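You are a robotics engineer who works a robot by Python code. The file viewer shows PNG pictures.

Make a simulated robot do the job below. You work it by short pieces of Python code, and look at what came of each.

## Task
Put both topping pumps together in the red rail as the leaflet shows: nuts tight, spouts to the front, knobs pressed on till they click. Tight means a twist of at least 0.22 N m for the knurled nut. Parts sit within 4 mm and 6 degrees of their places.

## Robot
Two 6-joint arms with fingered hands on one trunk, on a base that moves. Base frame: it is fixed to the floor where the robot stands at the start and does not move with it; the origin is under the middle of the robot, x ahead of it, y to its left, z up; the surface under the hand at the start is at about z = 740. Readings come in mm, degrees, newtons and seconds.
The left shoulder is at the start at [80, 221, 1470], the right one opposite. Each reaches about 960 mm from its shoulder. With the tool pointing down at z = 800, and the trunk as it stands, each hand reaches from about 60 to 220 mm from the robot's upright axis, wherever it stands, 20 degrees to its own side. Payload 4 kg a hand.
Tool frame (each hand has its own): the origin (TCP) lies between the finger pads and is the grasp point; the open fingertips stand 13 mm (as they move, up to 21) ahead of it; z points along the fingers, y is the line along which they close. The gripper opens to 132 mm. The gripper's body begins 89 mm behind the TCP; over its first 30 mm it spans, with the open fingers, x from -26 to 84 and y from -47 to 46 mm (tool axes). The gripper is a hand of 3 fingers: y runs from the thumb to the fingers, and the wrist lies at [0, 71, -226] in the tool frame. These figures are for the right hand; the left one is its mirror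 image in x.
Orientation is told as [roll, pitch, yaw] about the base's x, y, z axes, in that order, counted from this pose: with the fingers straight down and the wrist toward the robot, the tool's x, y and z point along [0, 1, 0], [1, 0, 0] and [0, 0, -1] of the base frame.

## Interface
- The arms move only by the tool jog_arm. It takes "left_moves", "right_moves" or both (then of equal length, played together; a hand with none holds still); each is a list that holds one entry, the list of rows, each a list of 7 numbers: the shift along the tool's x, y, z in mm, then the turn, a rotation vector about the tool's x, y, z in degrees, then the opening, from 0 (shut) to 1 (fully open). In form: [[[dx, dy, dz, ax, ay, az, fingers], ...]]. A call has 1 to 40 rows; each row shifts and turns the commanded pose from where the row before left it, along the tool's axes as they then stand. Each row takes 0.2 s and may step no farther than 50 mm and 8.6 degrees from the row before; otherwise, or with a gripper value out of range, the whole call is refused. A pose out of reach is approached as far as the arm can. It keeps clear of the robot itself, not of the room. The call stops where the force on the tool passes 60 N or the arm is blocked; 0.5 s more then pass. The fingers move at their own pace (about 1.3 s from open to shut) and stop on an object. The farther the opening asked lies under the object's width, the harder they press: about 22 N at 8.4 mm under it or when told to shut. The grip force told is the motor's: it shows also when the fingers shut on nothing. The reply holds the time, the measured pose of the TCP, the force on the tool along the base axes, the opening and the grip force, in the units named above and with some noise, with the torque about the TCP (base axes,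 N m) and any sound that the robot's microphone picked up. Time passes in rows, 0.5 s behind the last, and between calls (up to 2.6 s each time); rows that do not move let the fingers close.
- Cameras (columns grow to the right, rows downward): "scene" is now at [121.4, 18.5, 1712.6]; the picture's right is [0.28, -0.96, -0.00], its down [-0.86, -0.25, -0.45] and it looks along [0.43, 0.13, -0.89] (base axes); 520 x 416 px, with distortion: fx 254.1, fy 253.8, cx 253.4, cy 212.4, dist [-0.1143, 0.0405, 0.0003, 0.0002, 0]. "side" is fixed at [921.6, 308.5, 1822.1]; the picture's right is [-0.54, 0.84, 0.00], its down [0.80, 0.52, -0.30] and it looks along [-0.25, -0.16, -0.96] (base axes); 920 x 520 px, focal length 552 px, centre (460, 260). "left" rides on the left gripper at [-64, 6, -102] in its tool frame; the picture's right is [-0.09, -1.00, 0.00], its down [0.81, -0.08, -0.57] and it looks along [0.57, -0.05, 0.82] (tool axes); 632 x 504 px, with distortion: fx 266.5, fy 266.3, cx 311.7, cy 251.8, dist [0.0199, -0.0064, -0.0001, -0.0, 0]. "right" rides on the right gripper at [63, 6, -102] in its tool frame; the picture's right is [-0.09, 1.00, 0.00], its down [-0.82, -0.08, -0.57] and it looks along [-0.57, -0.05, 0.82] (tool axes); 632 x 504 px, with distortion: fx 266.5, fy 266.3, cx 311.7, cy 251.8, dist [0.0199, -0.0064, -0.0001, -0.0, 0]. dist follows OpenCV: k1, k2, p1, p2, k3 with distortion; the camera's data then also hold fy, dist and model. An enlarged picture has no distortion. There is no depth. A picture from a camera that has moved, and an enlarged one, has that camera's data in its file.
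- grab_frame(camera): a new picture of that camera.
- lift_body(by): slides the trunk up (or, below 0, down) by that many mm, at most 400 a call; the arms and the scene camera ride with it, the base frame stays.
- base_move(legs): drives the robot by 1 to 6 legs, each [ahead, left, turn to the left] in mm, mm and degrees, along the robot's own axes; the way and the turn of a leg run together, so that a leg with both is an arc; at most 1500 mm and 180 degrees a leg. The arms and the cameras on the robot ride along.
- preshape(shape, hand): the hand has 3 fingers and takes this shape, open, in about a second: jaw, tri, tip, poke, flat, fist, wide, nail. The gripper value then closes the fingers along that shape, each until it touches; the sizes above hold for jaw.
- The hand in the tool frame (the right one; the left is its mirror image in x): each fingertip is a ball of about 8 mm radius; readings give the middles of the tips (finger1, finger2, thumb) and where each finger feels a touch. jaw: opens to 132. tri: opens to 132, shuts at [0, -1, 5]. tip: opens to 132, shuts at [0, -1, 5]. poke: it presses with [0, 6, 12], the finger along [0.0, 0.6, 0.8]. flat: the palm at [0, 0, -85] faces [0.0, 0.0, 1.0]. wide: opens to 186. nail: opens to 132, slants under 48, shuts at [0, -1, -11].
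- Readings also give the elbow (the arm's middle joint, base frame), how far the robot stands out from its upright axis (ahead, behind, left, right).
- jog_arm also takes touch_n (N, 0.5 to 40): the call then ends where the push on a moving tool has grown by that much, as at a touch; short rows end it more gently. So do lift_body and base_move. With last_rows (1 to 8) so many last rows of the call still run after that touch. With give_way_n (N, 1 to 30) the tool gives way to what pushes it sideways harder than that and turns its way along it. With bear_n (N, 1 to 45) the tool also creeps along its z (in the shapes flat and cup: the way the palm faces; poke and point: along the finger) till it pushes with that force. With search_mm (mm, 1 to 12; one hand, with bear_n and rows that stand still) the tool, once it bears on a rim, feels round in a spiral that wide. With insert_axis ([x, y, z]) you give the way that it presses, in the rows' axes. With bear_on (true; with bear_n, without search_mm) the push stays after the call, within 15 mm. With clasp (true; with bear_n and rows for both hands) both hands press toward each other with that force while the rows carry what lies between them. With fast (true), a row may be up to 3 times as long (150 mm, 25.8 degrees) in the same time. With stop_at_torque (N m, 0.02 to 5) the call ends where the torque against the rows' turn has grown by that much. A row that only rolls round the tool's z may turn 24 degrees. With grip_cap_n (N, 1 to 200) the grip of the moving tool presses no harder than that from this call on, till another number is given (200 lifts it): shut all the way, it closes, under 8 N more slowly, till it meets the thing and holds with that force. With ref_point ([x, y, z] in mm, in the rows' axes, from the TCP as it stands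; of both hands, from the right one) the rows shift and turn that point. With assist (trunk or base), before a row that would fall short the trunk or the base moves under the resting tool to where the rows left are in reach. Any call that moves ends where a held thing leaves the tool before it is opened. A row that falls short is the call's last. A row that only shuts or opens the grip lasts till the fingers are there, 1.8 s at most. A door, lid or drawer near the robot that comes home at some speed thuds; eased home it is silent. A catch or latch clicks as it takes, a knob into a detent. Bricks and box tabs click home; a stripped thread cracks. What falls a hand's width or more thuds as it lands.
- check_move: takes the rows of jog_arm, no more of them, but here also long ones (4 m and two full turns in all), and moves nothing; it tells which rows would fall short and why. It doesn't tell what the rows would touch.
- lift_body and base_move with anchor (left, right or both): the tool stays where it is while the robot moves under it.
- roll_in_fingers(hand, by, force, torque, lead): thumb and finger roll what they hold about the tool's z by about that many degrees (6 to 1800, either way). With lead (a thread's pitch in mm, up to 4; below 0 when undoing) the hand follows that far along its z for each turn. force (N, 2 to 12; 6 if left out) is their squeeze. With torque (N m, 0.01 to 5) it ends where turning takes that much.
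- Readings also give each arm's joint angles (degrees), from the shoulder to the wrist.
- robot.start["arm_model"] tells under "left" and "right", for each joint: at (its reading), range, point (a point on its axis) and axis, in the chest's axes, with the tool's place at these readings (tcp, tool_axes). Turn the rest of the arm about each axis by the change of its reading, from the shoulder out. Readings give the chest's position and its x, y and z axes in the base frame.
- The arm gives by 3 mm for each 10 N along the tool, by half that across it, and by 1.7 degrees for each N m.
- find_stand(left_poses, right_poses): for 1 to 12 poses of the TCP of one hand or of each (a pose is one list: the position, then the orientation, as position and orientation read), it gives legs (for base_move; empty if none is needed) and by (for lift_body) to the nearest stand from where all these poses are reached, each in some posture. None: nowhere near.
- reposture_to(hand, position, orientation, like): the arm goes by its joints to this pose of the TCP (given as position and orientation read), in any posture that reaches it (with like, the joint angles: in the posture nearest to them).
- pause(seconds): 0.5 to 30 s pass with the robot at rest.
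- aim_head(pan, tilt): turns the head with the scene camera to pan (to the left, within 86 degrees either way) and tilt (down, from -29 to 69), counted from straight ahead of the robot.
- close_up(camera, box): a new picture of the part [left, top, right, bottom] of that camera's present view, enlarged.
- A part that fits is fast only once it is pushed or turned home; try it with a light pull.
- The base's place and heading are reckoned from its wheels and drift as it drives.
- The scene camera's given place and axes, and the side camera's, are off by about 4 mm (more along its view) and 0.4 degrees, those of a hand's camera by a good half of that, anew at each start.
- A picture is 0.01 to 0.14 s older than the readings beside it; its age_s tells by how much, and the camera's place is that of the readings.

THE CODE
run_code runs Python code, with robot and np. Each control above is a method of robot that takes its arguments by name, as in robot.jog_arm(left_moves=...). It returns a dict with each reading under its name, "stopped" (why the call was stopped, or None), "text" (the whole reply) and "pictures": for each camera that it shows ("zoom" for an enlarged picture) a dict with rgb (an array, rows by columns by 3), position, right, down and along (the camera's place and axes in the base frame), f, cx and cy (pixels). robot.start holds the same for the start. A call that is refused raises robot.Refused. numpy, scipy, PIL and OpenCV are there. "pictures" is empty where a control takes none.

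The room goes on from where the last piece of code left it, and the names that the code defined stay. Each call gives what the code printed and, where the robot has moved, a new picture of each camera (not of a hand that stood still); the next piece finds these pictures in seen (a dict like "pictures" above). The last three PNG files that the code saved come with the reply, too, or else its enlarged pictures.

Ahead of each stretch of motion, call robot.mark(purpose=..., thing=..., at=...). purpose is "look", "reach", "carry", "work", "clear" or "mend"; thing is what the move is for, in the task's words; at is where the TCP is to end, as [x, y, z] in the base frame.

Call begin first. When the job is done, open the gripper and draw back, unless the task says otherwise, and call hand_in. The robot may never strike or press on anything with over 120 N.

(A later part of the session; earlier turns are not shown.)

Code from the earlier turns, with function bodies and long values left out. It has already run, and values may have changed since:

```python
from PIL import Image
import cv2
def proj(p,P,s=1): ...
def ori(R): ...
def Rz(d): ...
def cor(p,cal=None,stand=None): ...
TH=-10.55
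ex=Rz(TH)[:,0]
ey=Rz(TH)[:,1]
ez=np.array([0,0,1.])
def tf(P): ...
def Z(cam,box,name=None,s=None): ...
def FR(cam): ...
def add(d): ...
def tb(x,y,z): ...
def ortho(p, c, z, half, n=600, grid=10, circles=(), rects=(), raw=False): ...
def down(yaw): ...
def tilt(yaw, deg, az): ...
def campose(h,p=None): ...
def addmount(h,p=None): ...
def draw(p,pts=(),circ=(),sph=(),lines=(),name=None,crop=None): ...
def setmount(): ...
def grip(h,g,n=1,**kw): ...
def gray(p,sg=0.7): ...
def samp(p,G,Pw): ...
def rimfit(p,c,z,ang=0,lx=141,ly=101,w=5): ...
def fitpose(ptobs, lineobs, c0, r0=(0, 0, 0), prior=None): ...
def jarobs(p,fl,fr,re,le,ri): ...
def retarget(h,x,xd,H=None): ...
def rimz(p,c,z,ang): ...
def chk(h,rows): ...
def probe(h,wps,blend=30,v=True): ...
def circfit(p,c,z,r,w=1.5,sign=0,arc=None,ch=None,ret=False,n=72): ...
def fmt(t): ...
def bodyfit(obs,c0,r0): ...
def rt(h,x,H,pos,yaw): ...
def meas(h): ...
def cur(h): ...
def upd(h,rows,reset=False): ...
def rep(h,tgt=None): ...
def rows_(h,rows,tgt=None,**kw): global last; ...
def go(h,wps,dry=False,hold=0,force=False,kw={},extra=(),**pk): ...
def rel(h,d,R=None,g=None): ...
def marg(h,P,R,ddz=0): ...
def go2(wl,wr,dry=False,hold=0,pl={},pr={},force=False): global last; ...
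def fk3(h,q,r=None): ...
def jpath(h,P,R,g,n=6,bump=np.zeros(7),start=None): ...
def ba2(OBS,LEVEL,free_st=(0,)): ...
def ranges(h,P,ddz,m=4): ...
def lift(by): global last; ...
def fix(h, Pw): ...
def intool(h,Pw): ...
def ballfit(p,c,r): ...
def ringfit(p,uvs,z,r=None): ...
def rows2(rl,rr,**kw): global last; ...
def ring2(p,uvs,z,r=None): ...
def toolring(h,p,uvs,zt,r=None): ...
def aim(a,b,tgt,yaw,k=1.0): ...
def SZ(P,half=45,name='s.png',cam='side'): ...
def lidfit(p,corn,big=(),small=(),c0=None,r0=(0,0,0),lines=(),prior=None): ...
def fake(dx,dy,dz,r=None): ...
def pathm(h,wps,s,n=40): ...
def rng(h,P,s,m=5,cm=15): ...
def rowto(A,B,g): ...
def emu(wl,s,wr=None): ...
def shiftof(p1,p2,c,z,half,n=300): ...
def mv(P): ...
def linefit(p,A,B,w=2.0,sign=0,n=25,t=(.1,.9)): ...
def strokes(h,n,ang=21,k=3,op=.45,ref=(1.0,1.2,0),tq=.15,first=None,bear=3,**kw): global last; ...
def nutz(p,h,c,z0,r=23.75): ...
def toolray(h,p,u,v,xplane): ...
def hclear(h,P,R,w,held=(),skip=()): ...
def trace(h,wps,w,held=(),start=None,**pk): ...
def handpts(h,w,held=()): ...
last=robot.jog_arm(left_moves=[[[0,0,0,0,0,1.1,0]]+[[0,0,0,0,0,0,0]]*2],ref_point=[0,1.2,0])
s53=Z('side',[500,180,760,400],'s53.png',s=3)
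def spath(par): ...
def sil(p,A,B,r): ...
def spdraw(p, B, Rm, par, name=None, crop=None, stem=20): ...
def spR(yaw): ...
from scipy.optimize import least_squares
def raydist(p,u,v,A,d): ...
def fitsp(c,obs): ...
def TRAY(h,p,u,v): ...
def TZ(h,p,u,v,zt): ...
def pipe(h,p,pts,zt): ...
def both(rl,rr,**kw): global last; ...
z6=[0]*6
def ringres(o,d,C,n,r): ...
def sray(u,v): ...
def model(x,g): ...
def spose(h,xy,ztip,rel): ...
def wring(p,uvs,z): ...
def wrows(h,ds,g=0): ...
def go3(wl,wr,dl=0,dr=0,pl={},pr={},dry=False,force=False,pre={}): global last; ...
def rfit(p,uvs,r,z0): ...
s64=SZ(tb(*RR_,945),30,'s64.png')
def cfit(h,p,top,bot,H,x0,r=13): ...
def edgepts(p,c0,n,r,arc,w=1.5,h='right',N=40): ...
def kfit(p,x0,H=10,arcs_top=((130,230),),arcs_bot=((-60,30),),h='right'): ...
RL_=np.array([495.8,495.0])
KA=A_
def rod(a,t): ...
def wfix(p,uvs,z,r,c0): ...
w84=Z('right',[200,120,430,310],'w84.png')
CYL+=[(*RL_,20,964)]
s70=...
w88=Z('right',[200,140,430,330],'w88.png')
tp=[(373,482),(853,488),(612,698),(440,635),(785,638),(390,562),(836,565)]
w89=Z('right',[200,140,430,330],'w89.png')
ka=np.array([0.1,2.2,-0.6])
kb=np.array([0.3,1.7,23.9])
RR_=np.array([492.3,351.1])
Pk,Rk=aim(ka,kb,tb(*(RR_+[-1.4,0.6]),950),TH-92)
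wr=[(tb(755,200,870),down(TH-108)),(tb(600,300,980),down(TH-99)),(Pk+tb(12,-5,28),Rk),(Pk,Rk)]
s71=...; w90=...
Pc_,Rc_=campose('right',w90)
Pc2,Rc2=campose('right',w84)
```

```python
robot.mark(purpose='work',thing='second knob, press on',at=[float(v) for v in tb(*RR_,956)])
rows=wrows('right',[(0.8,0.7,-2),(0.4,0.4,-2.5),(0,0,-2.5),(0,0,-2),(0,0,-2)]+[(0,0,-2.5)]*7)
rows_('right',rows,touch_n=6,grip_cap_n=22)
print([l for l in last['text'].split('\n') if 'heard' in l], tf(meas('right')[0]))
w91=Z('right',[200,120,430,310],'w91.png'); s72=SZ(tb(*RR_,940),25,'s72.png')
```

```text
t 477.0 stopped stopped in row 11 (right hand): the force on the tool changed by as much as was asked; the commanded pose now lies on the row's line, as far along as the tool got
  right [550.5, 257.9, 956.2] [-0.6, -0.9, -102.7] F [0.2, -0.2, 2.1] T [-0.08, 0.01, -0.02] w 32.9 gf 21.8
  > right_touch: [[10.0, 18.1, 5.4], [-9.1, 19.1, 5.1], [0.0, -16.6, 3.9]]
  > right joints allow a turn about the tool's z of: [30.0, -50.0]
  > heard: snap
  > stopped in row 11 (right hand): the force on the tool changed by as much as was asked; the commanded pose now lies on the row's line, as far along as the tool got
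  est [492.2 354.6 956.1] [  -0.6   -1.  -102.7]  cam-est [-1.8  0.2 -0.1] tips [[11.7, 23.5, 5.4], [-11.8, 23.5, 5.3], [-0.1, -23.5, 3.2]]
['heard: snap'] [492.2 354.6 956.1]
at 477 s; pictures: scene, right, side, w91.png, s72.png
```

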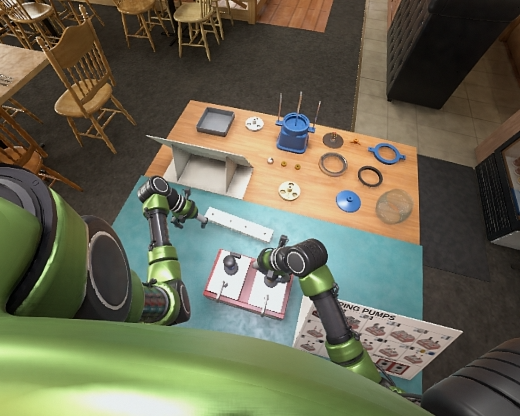

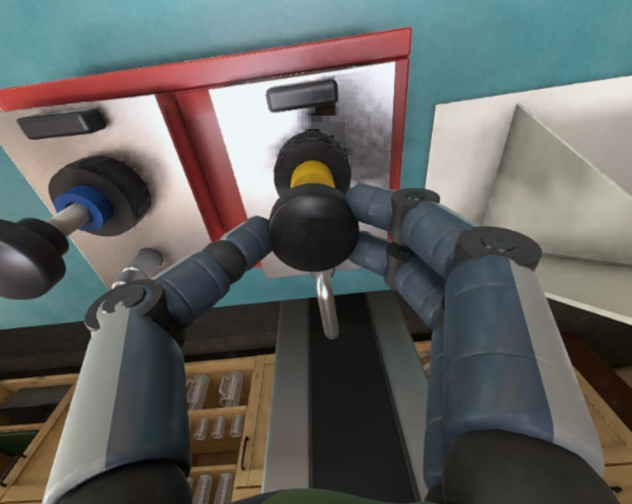

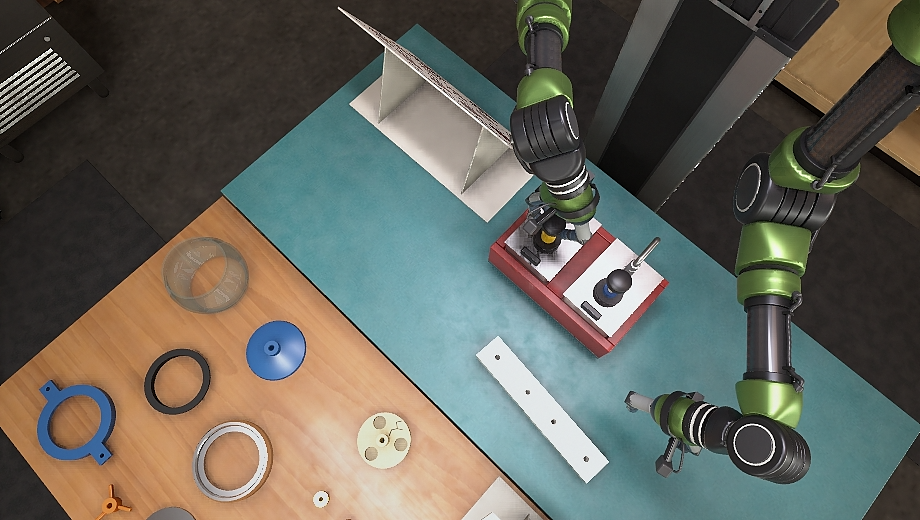

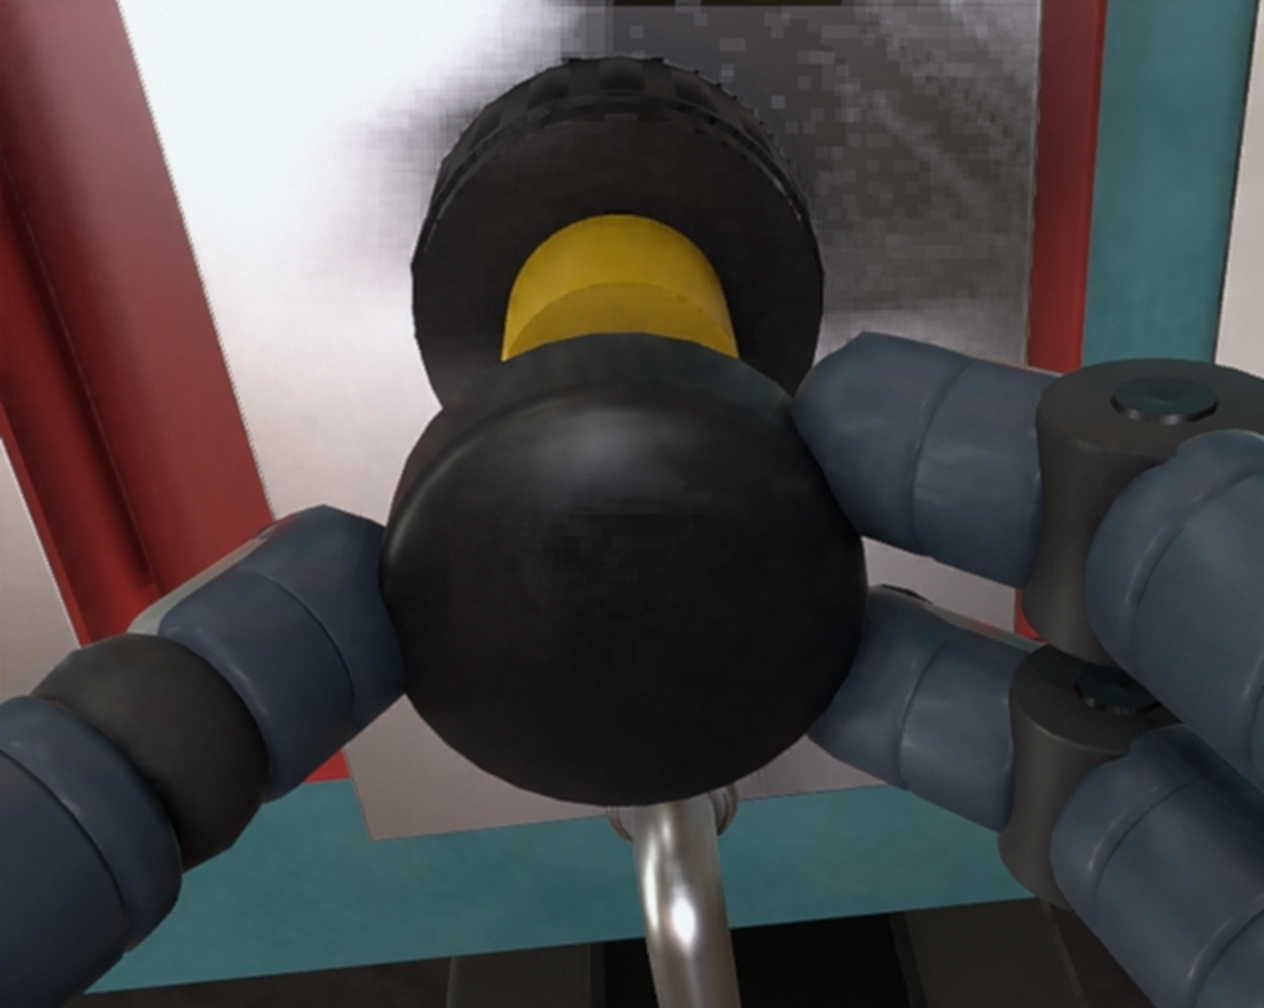

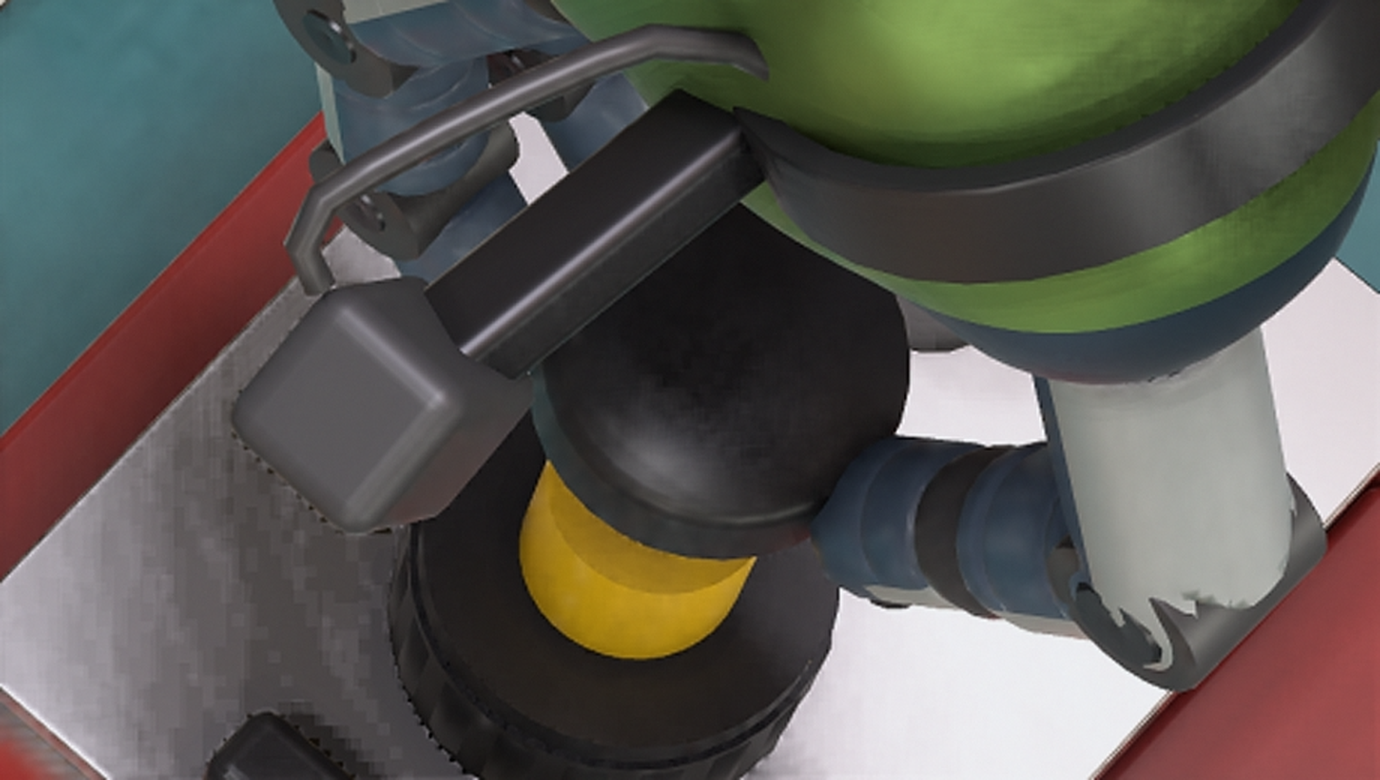

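```python
P,R=cur('right'); CYL+=[(*RR_,20,964)]
dest=tb(640,190,1000)
robot.mark(purpose='clear',thing='second knob',at=[float(v) for v in dest])
grip('right',0.47)
P,R=cur('right')
wr=[(P+tb(0,0,50),down(TH-93),0.5),(dest,down(TH-110),0.6)]
trace('right',wr,62,blend=22,step=40)
go('right',wr,blend=22,step=40)
f_1=Z('side',[490,175,690,370],'fin1.png'); f_2=Z('scene',[195,235,305,325],'fin2.png')
```

```text
t 478.3 stopped None
  right [550.1, 258.0, 955.8] [-0.6, -0.8, -102.7] F [-0.2, 0.2, 0.2] T [0.01, 0.0, -0.02] w 61.0 gf 0.0
  > right joints allow a turn about the tool's z of: [30.0, -50.0]
  est [492.1 354.6 955.9] [  -0.6   -0.9 -102.7]  cam-est [-2.1  0.2 -0.4] tips [[11.6, 38.9, 5.6], [-12.3, 38.0, 4.4], [0.0, -40.2, 3.6]]
[492. 355. 975.] -92 [-39. -16. 125.  29. -82. 134.] (9, 'cyl19')
[ 500.  346. 1004.] -94 [-36. -15. 129.  30. -86. 135.] (29, 'cyl19')
[ 523.  320. 1005.] -97 [-29. -14. 129.  31. -88. 132.] (30, 'cyl19')
[ 546.  295. 1004.] -99 [-23. -13. 128.  33. -90. 129.] (45, 'cyl19')
[ 569.  269. 1003.] -102 [-17. -12. 126.  34. -92. 127.] (73, 'cyl19')
[ 592.  244. 1002.] -104 [-11. -10. 124.  36. -94. 125.] (105, 'cyl19')
[ 615.  218. 1001.] -107 [ -6.  -7. 122.  36. -95. 123.] (139, 'cyl19')
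[ 632.  199. 1000.] -109 [ -3.  -5. 120.  37. -96. 122.] (157, 'box1')
[ 640.  190. 1000.] -110 [ -1.  -4. 119.  37. -96. 121.] (165, 'box1')
right 9 rows; joint margin 18.0 at 1; leaflet clearance 82 at 3; max dq 7; q end [ -1.  -4.   0. 119.  37. -96. 121.]
t 480.6 stopped None
  right [663.3, 68.6, 1001.9] [0.3, 0.3, -120.3] F [-0.3, 0.3, 0.5] T [0.01, 0.01, -0.02] w 77.6 gf 0.0
  > right joints allow a turn about the tool's z of: [50.0, -30.0]
  est [ 639.3  189.4 1000.5] [   0.2    0.2 -120.4] err [-0.7 -0.6  0.5] cam-est [-0.8  0.  -1.1] tips [[12.2, 46.8, 5.4], [-11.5, 47.7, 5.0], [-0.3, -47.3, 3.2]]
at 481 s; pictures: scene, right, side, fin1.png, fin2.png
```

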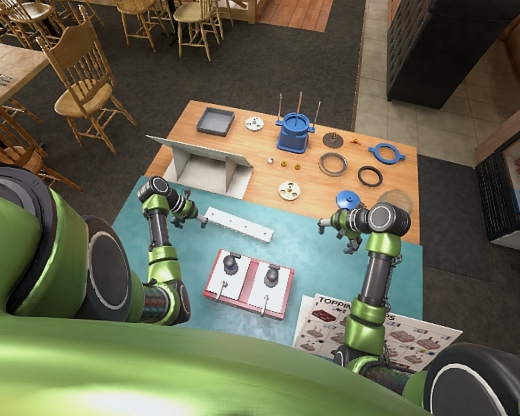

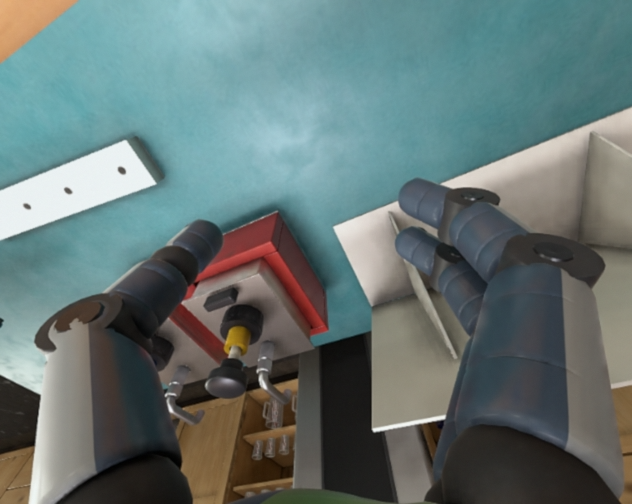

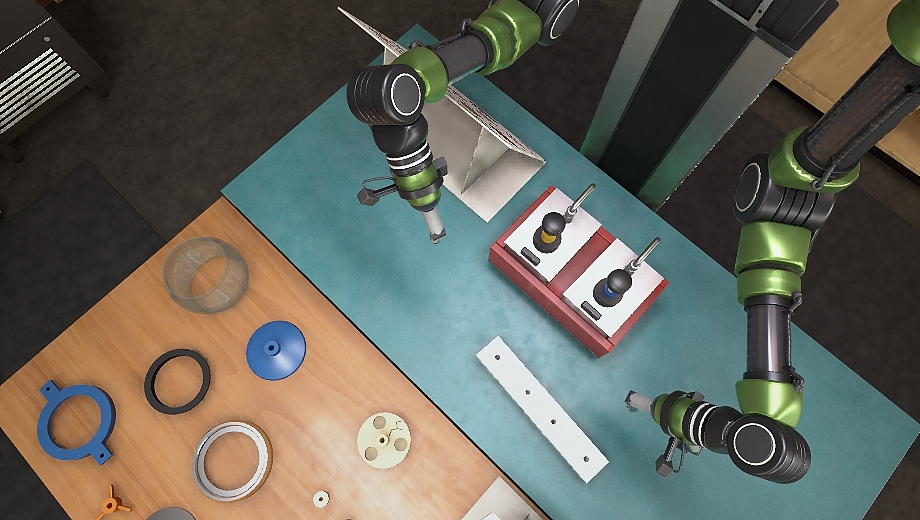

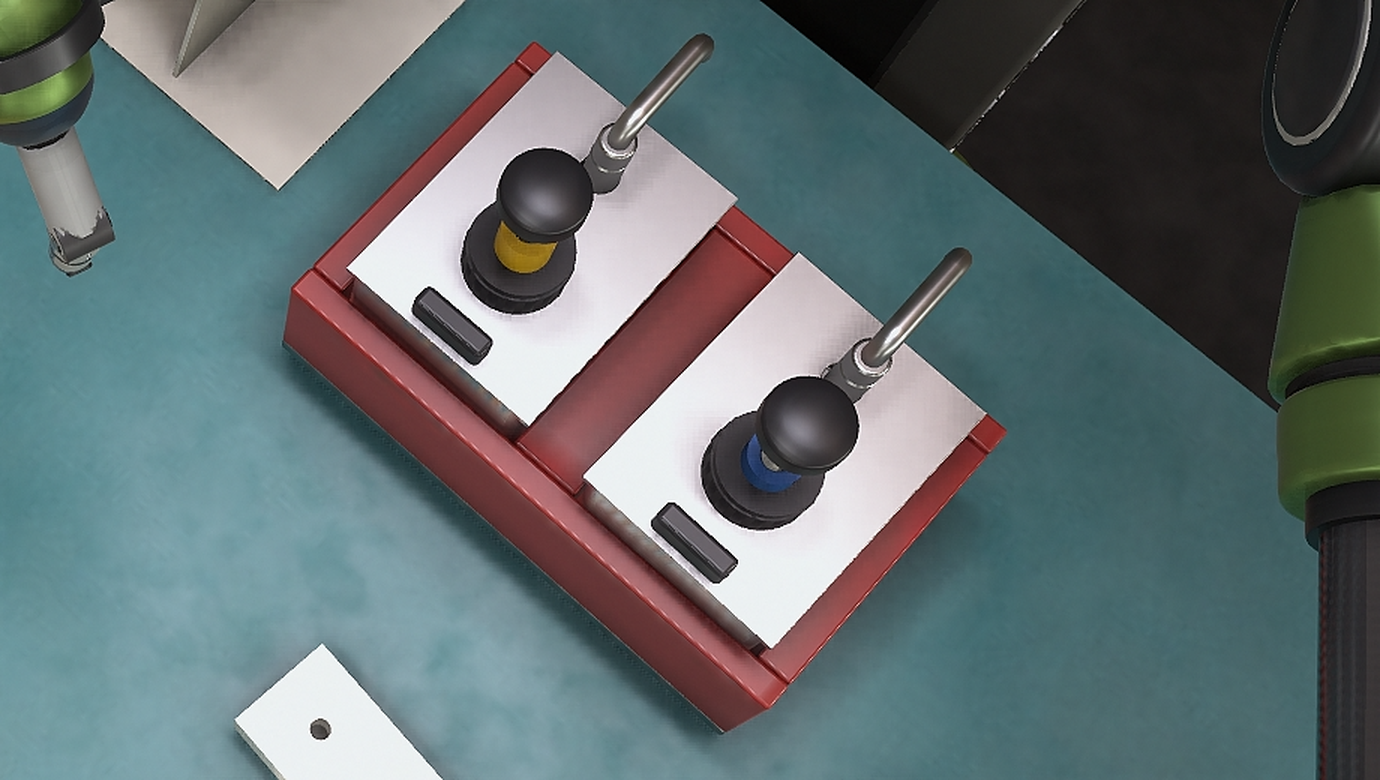

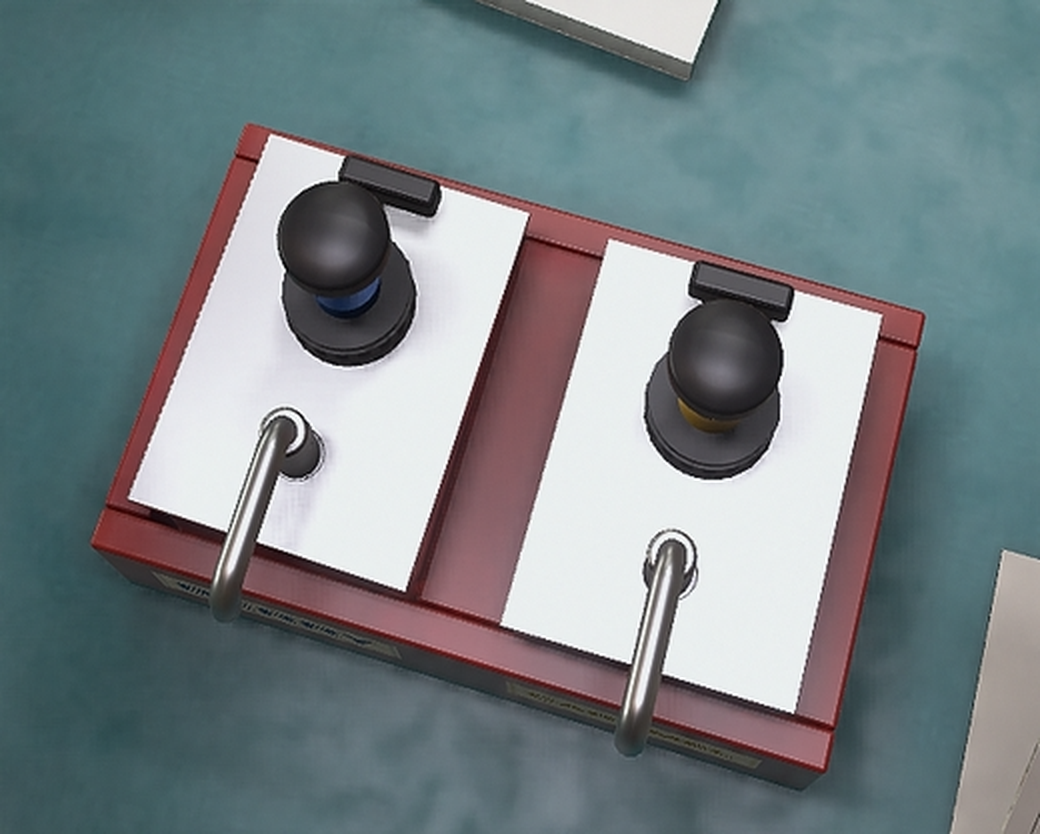

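```python
nR=SZ(tb(*RR_,900),30); nL=SZ(tb(*RL_,900),30)
def unroll(p,c,r=24.8,a=(-75,75),z=(870,892),n=900):
    an=np.radians(np.linspace(*a,n)); zz=np.linspace(z[1],z[0],120)
    Pw=(c[0]+r*np.cos(an))[None,:,None]*ex+(c[1]+r*np.sin(an))[None,:,None]*ey+zz[:,None,None]*ez
    uv=proj(cor(p),Pw.reshape(-1,3)).reshape(120,n,2).astype(np.float32)
    im=cv2.remap(np.asarray(p['rgb']).astype(np.float32).mean(2),uv[...,0]-.5,uv[...,1]-.5,cv2.INTER_CUBIC); return im
def lidyaw(p,c,y0):
    G=gray(p); ys=np.linspace(y0-48,y0+48,60); o=np.linspace(-6,6,121); pts=[]
    for y_ in ys:
        if abs(y_-y0)<24: continue
        X=(c+o)[:,None]*ex+y_*ey+867.7*ez; V=samp(p,G,X[None])[0]
        if np.isnan(V).any(): continue
        D=np.gradient(V); i=D.argmin(); w=np.clip(-D[max(i-8,0):i+9],0,None)**2; pts.append((y_,c+(o[max(i-8,0):i+9]*w).sum()/w.sum()))
    pts=np.array(pts); k=least_squares(lambda x:x[0]+x[1]*(pts[:,0]-y0)-pts[:,1],[c,0],loss='cauchy',f_scale=.2).x
    return round(k[0],2),round(-np.degrees(np.arctan(k[1])),2),len(pts)
out=[]
for nm,p,c,xr,y0 in(('R before',s64,(493.7,348.8),547,345),('R after',nR,RR_,546.7,351),('L before',s53,(497.3,493.3),551,490),('L after',nL,RL_,549.6,493)):
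    cc=circfit(p,c,869.5,25,w=2,sign=1,arc=(-45,45)); 
    pts=circfit(p,c,869.5,25,w=2,sign=1,arc=(-80,80))
    print(nm,'nut',pts,'lid',lidyaw(p,xr,y0))
    im=unroll(p,pts[0]); im=np.clip((im-np.percentile(im,2))/(np.percentile(im,80)-np.percentile(im,2)+1e-6),0,1)*255; out.append(im)
Image.fromarray(np.vstack(out).astype(np.uint8)).resize((1350,720)).save('un.png')
I=ortho(f_1,(474,422),867.7,150,n=1000,grid=10); I.save('o62.png')
```

```text
R before nut (array([493.2, 348.8]), np.float64(24.916023402415487), 55) lid (np.float64(546.95), np.float64(-4.27), 15)
R after nut (array([492.6, 351.3]), np.float64(24.920513961236757), 63) lid (np.float64(546.49), np.float64(-0.14), 15)
L before nut (array([495.9, 493.7]), np.float64(26.049534650749905), 29) lid (np.float64(551.0), np.float64(-3.63), 30)
L after nut (array([495.9, 494.8]), np.float64(24.92484974918725), 68) lid (np.float64(549.82), np.float64(-1.7), 15)
at 481 s; pictures: s.png, un.png, o62.png
```

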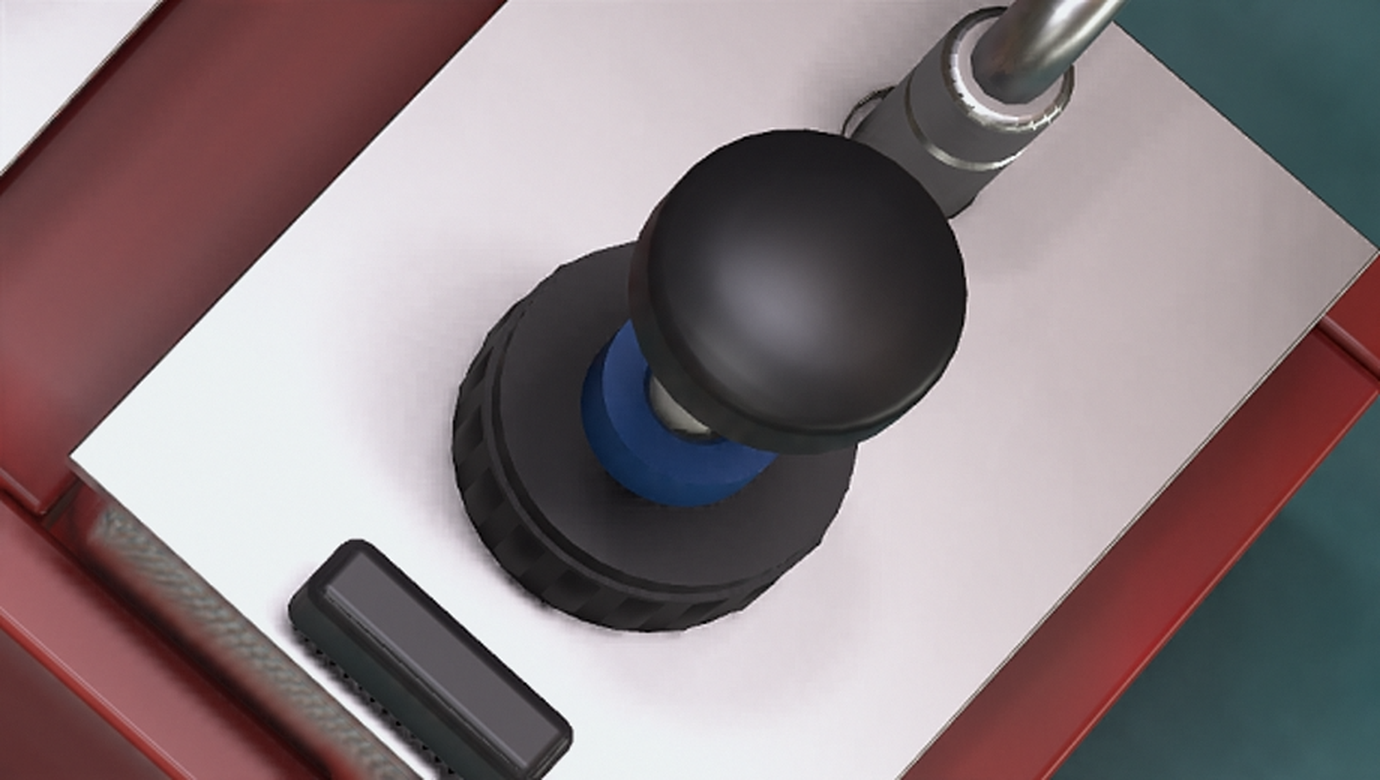

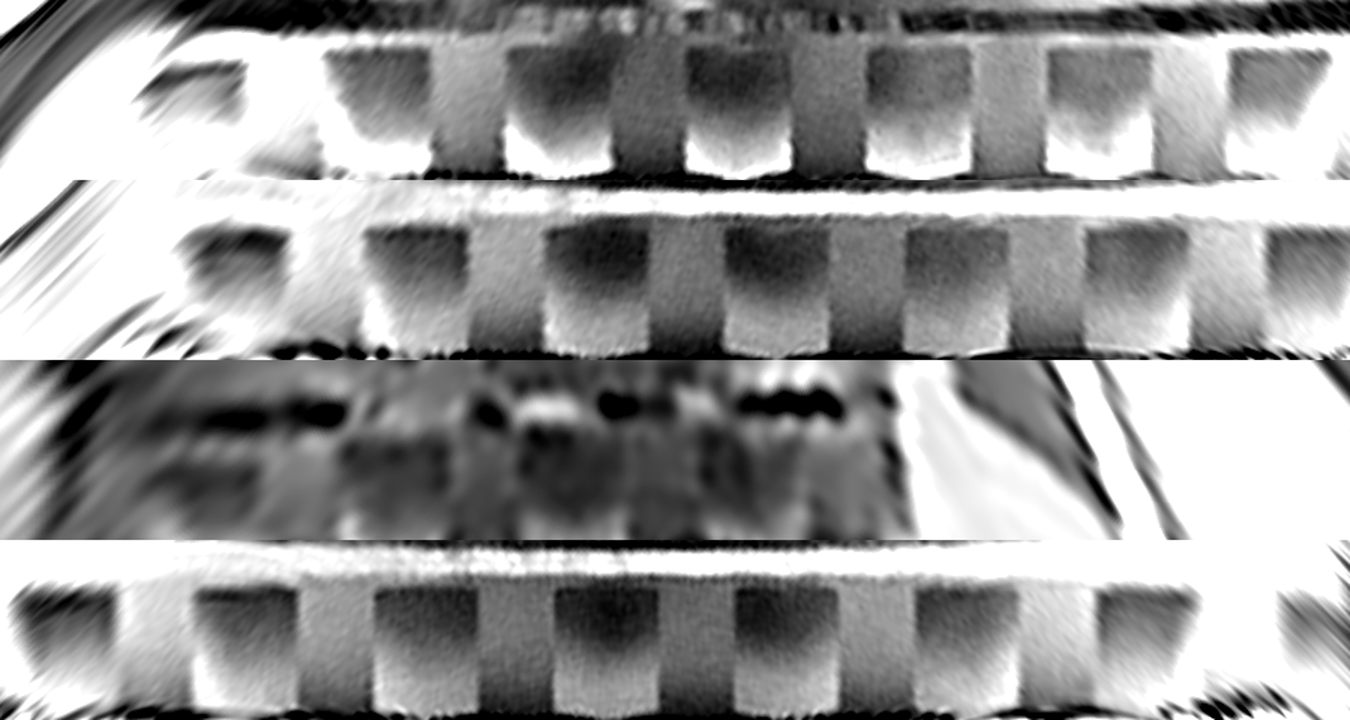

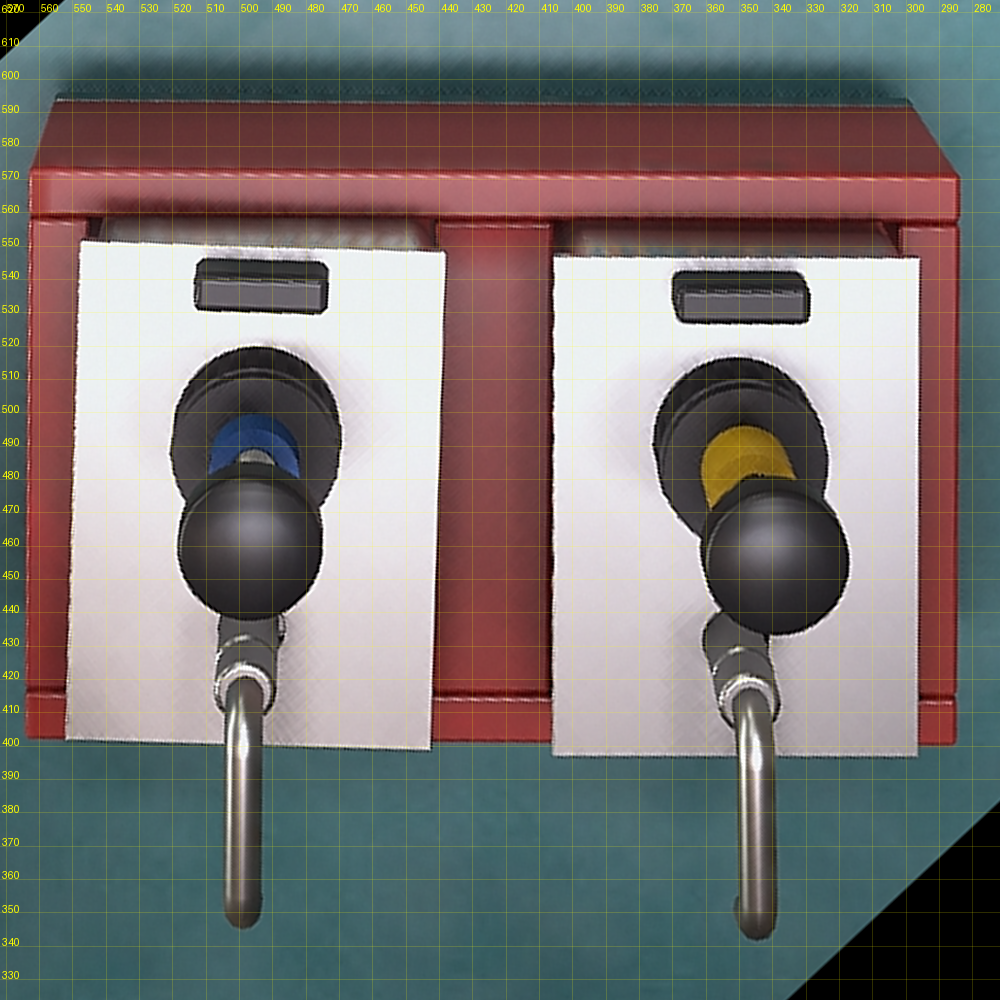

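```python
def edge(p,fixed,rng_,along,sign):
    G=gray(p); o=np.linspace(-5,5,101); pts=[]
    for t in rng_:
        X=((fixed+o)[:,None]*ex+t*ey if along=='y' else t*ex+(fixed+o)[:,None]*ey)+867.7*ez
        V=samp(p,G,X[None])[0]
        if np.isnan(V).any(): continue
        D=np.gradient(V)*sign; i=D.argmax(); s_=slice(max(i-8,0),i+9); w=np.clip(D[s_],0,None)**2; pts.append((t,fixed+(o[s_]*w).sum()/w.sum()))
    pts=np.array(pts); return least_squares(lambda x:x[0]+x[1]*pts[:,0]-pts[:,1],[fixed,0],loss='cauchy',f_scale=.2).x
def corner(p,xr,yr):
    a=edge(p,xr,np.r_[np.linspace(442,468,30),np.linspace(520,540,20)],'y',-1); b=edge(p,yr,np.r_[np.linspace(505,543,40),np.linspace(403,430,20)],'x',1)
    y_=(b[0]+b[1]*a[0])/(1-b[1]*a[1]); return np.array([a[0]+a[1]*y_,y_]),-np.degrees(np.arctan(a[1]))*-1,np.degrees(np.arctan(b[1]))
n53=Z('side',[500,180,760,400],s=3)
c1,a1_,b1_=corner(s53,551,439); c2,a2_,b2_=corner(n53,549.8,440.5); print(c1,a1_,b1_,c2,a2_,b2_)
y1=(-a1_+b1_)/2; y2=(-a2_+b2_)/2; print('yaws',y1,y2)
cn2=np.array([495.9,494.8]); cn1=c1+Rz(y1-y2)[:2,:2]@(cn2-c2); print(cn1)
ia=unroll(s53,cn1,a=(-45,15),z=(872,884),n=600).mean(0); ib=unroll(n53,cn2,a=(-45,15),z=(872,884),n=600).mean(0)
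out=[]
for p,c,yw in((s53,cn1,y1),(n53,cn2,y2)):
    im=unroll(p,c,a=(-60+yw,30+yw)); out.append(np.clip((im-np.percentile(im,2))/(np.percentile(im,80)-np.percentile(im,2)),0,1)*255)
Image.fromarray(np.vstack(out).astype(np.uint8)).resize((1350,480)).save('un.png')
uv=proj(cor(FR('right')),np.array([tb(470,360,915)]))[0]
fR=Z('right',[int(uv[0]-70),int(uv[1]-65),int(uv[0]+70),int(uv[1]+55)],'fin3.png')
```

```text
[547.5 435. ] 3.6365640393762777 -3.5777101982402053 [548.4 438.4] 1.7226874688626528 -1.7415027459431316
yaws -3.6071371188082413 -1.732095107402892
[496.9 493.1]
at 481 s; pictures: un.png, fin3.png
```

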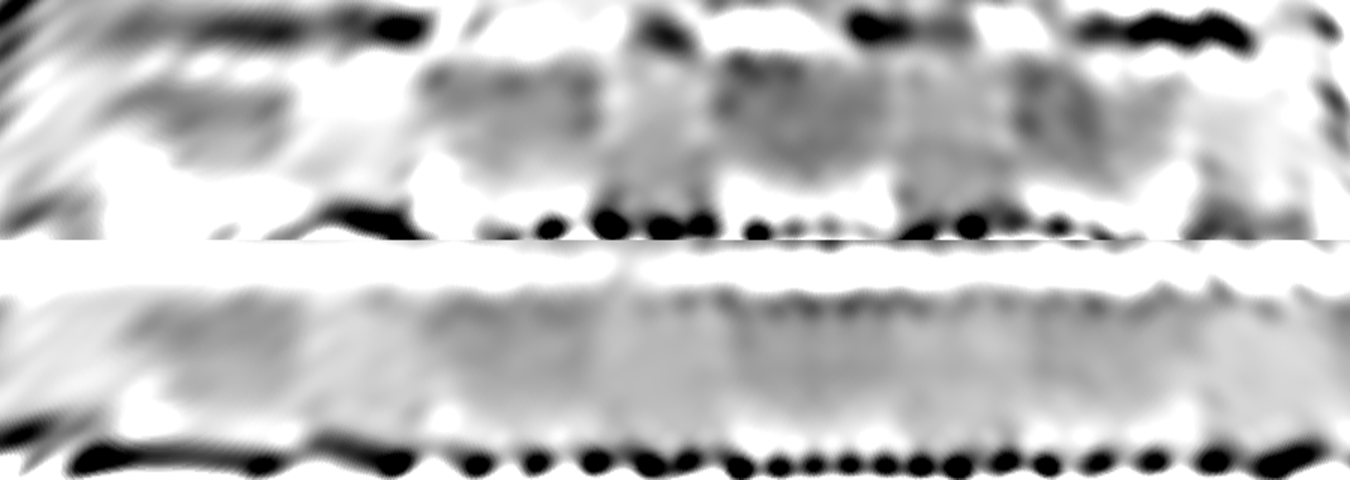

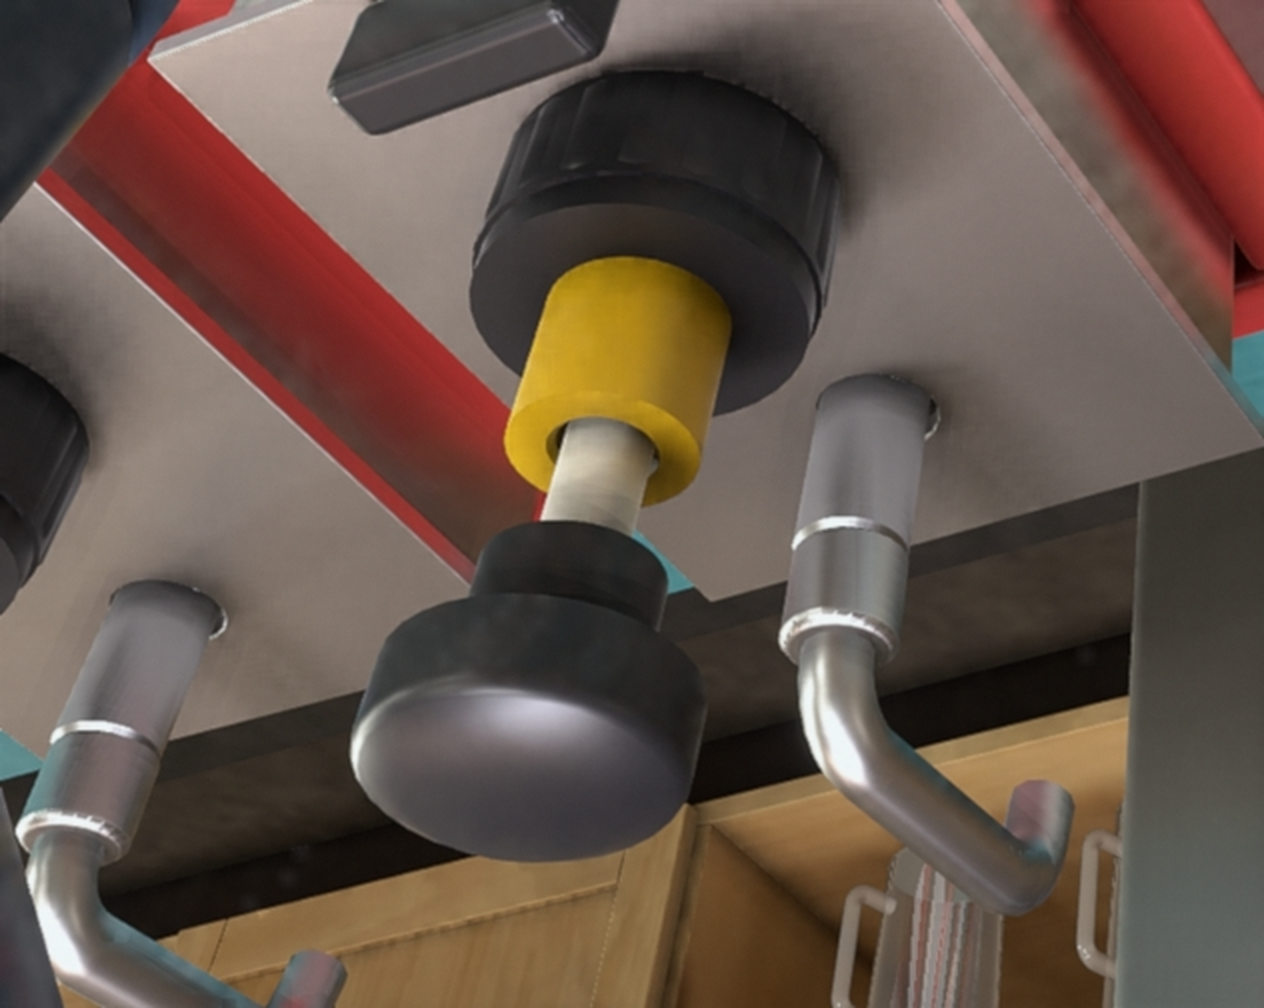

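Request:
hand_in()

```text
Handed in.
```

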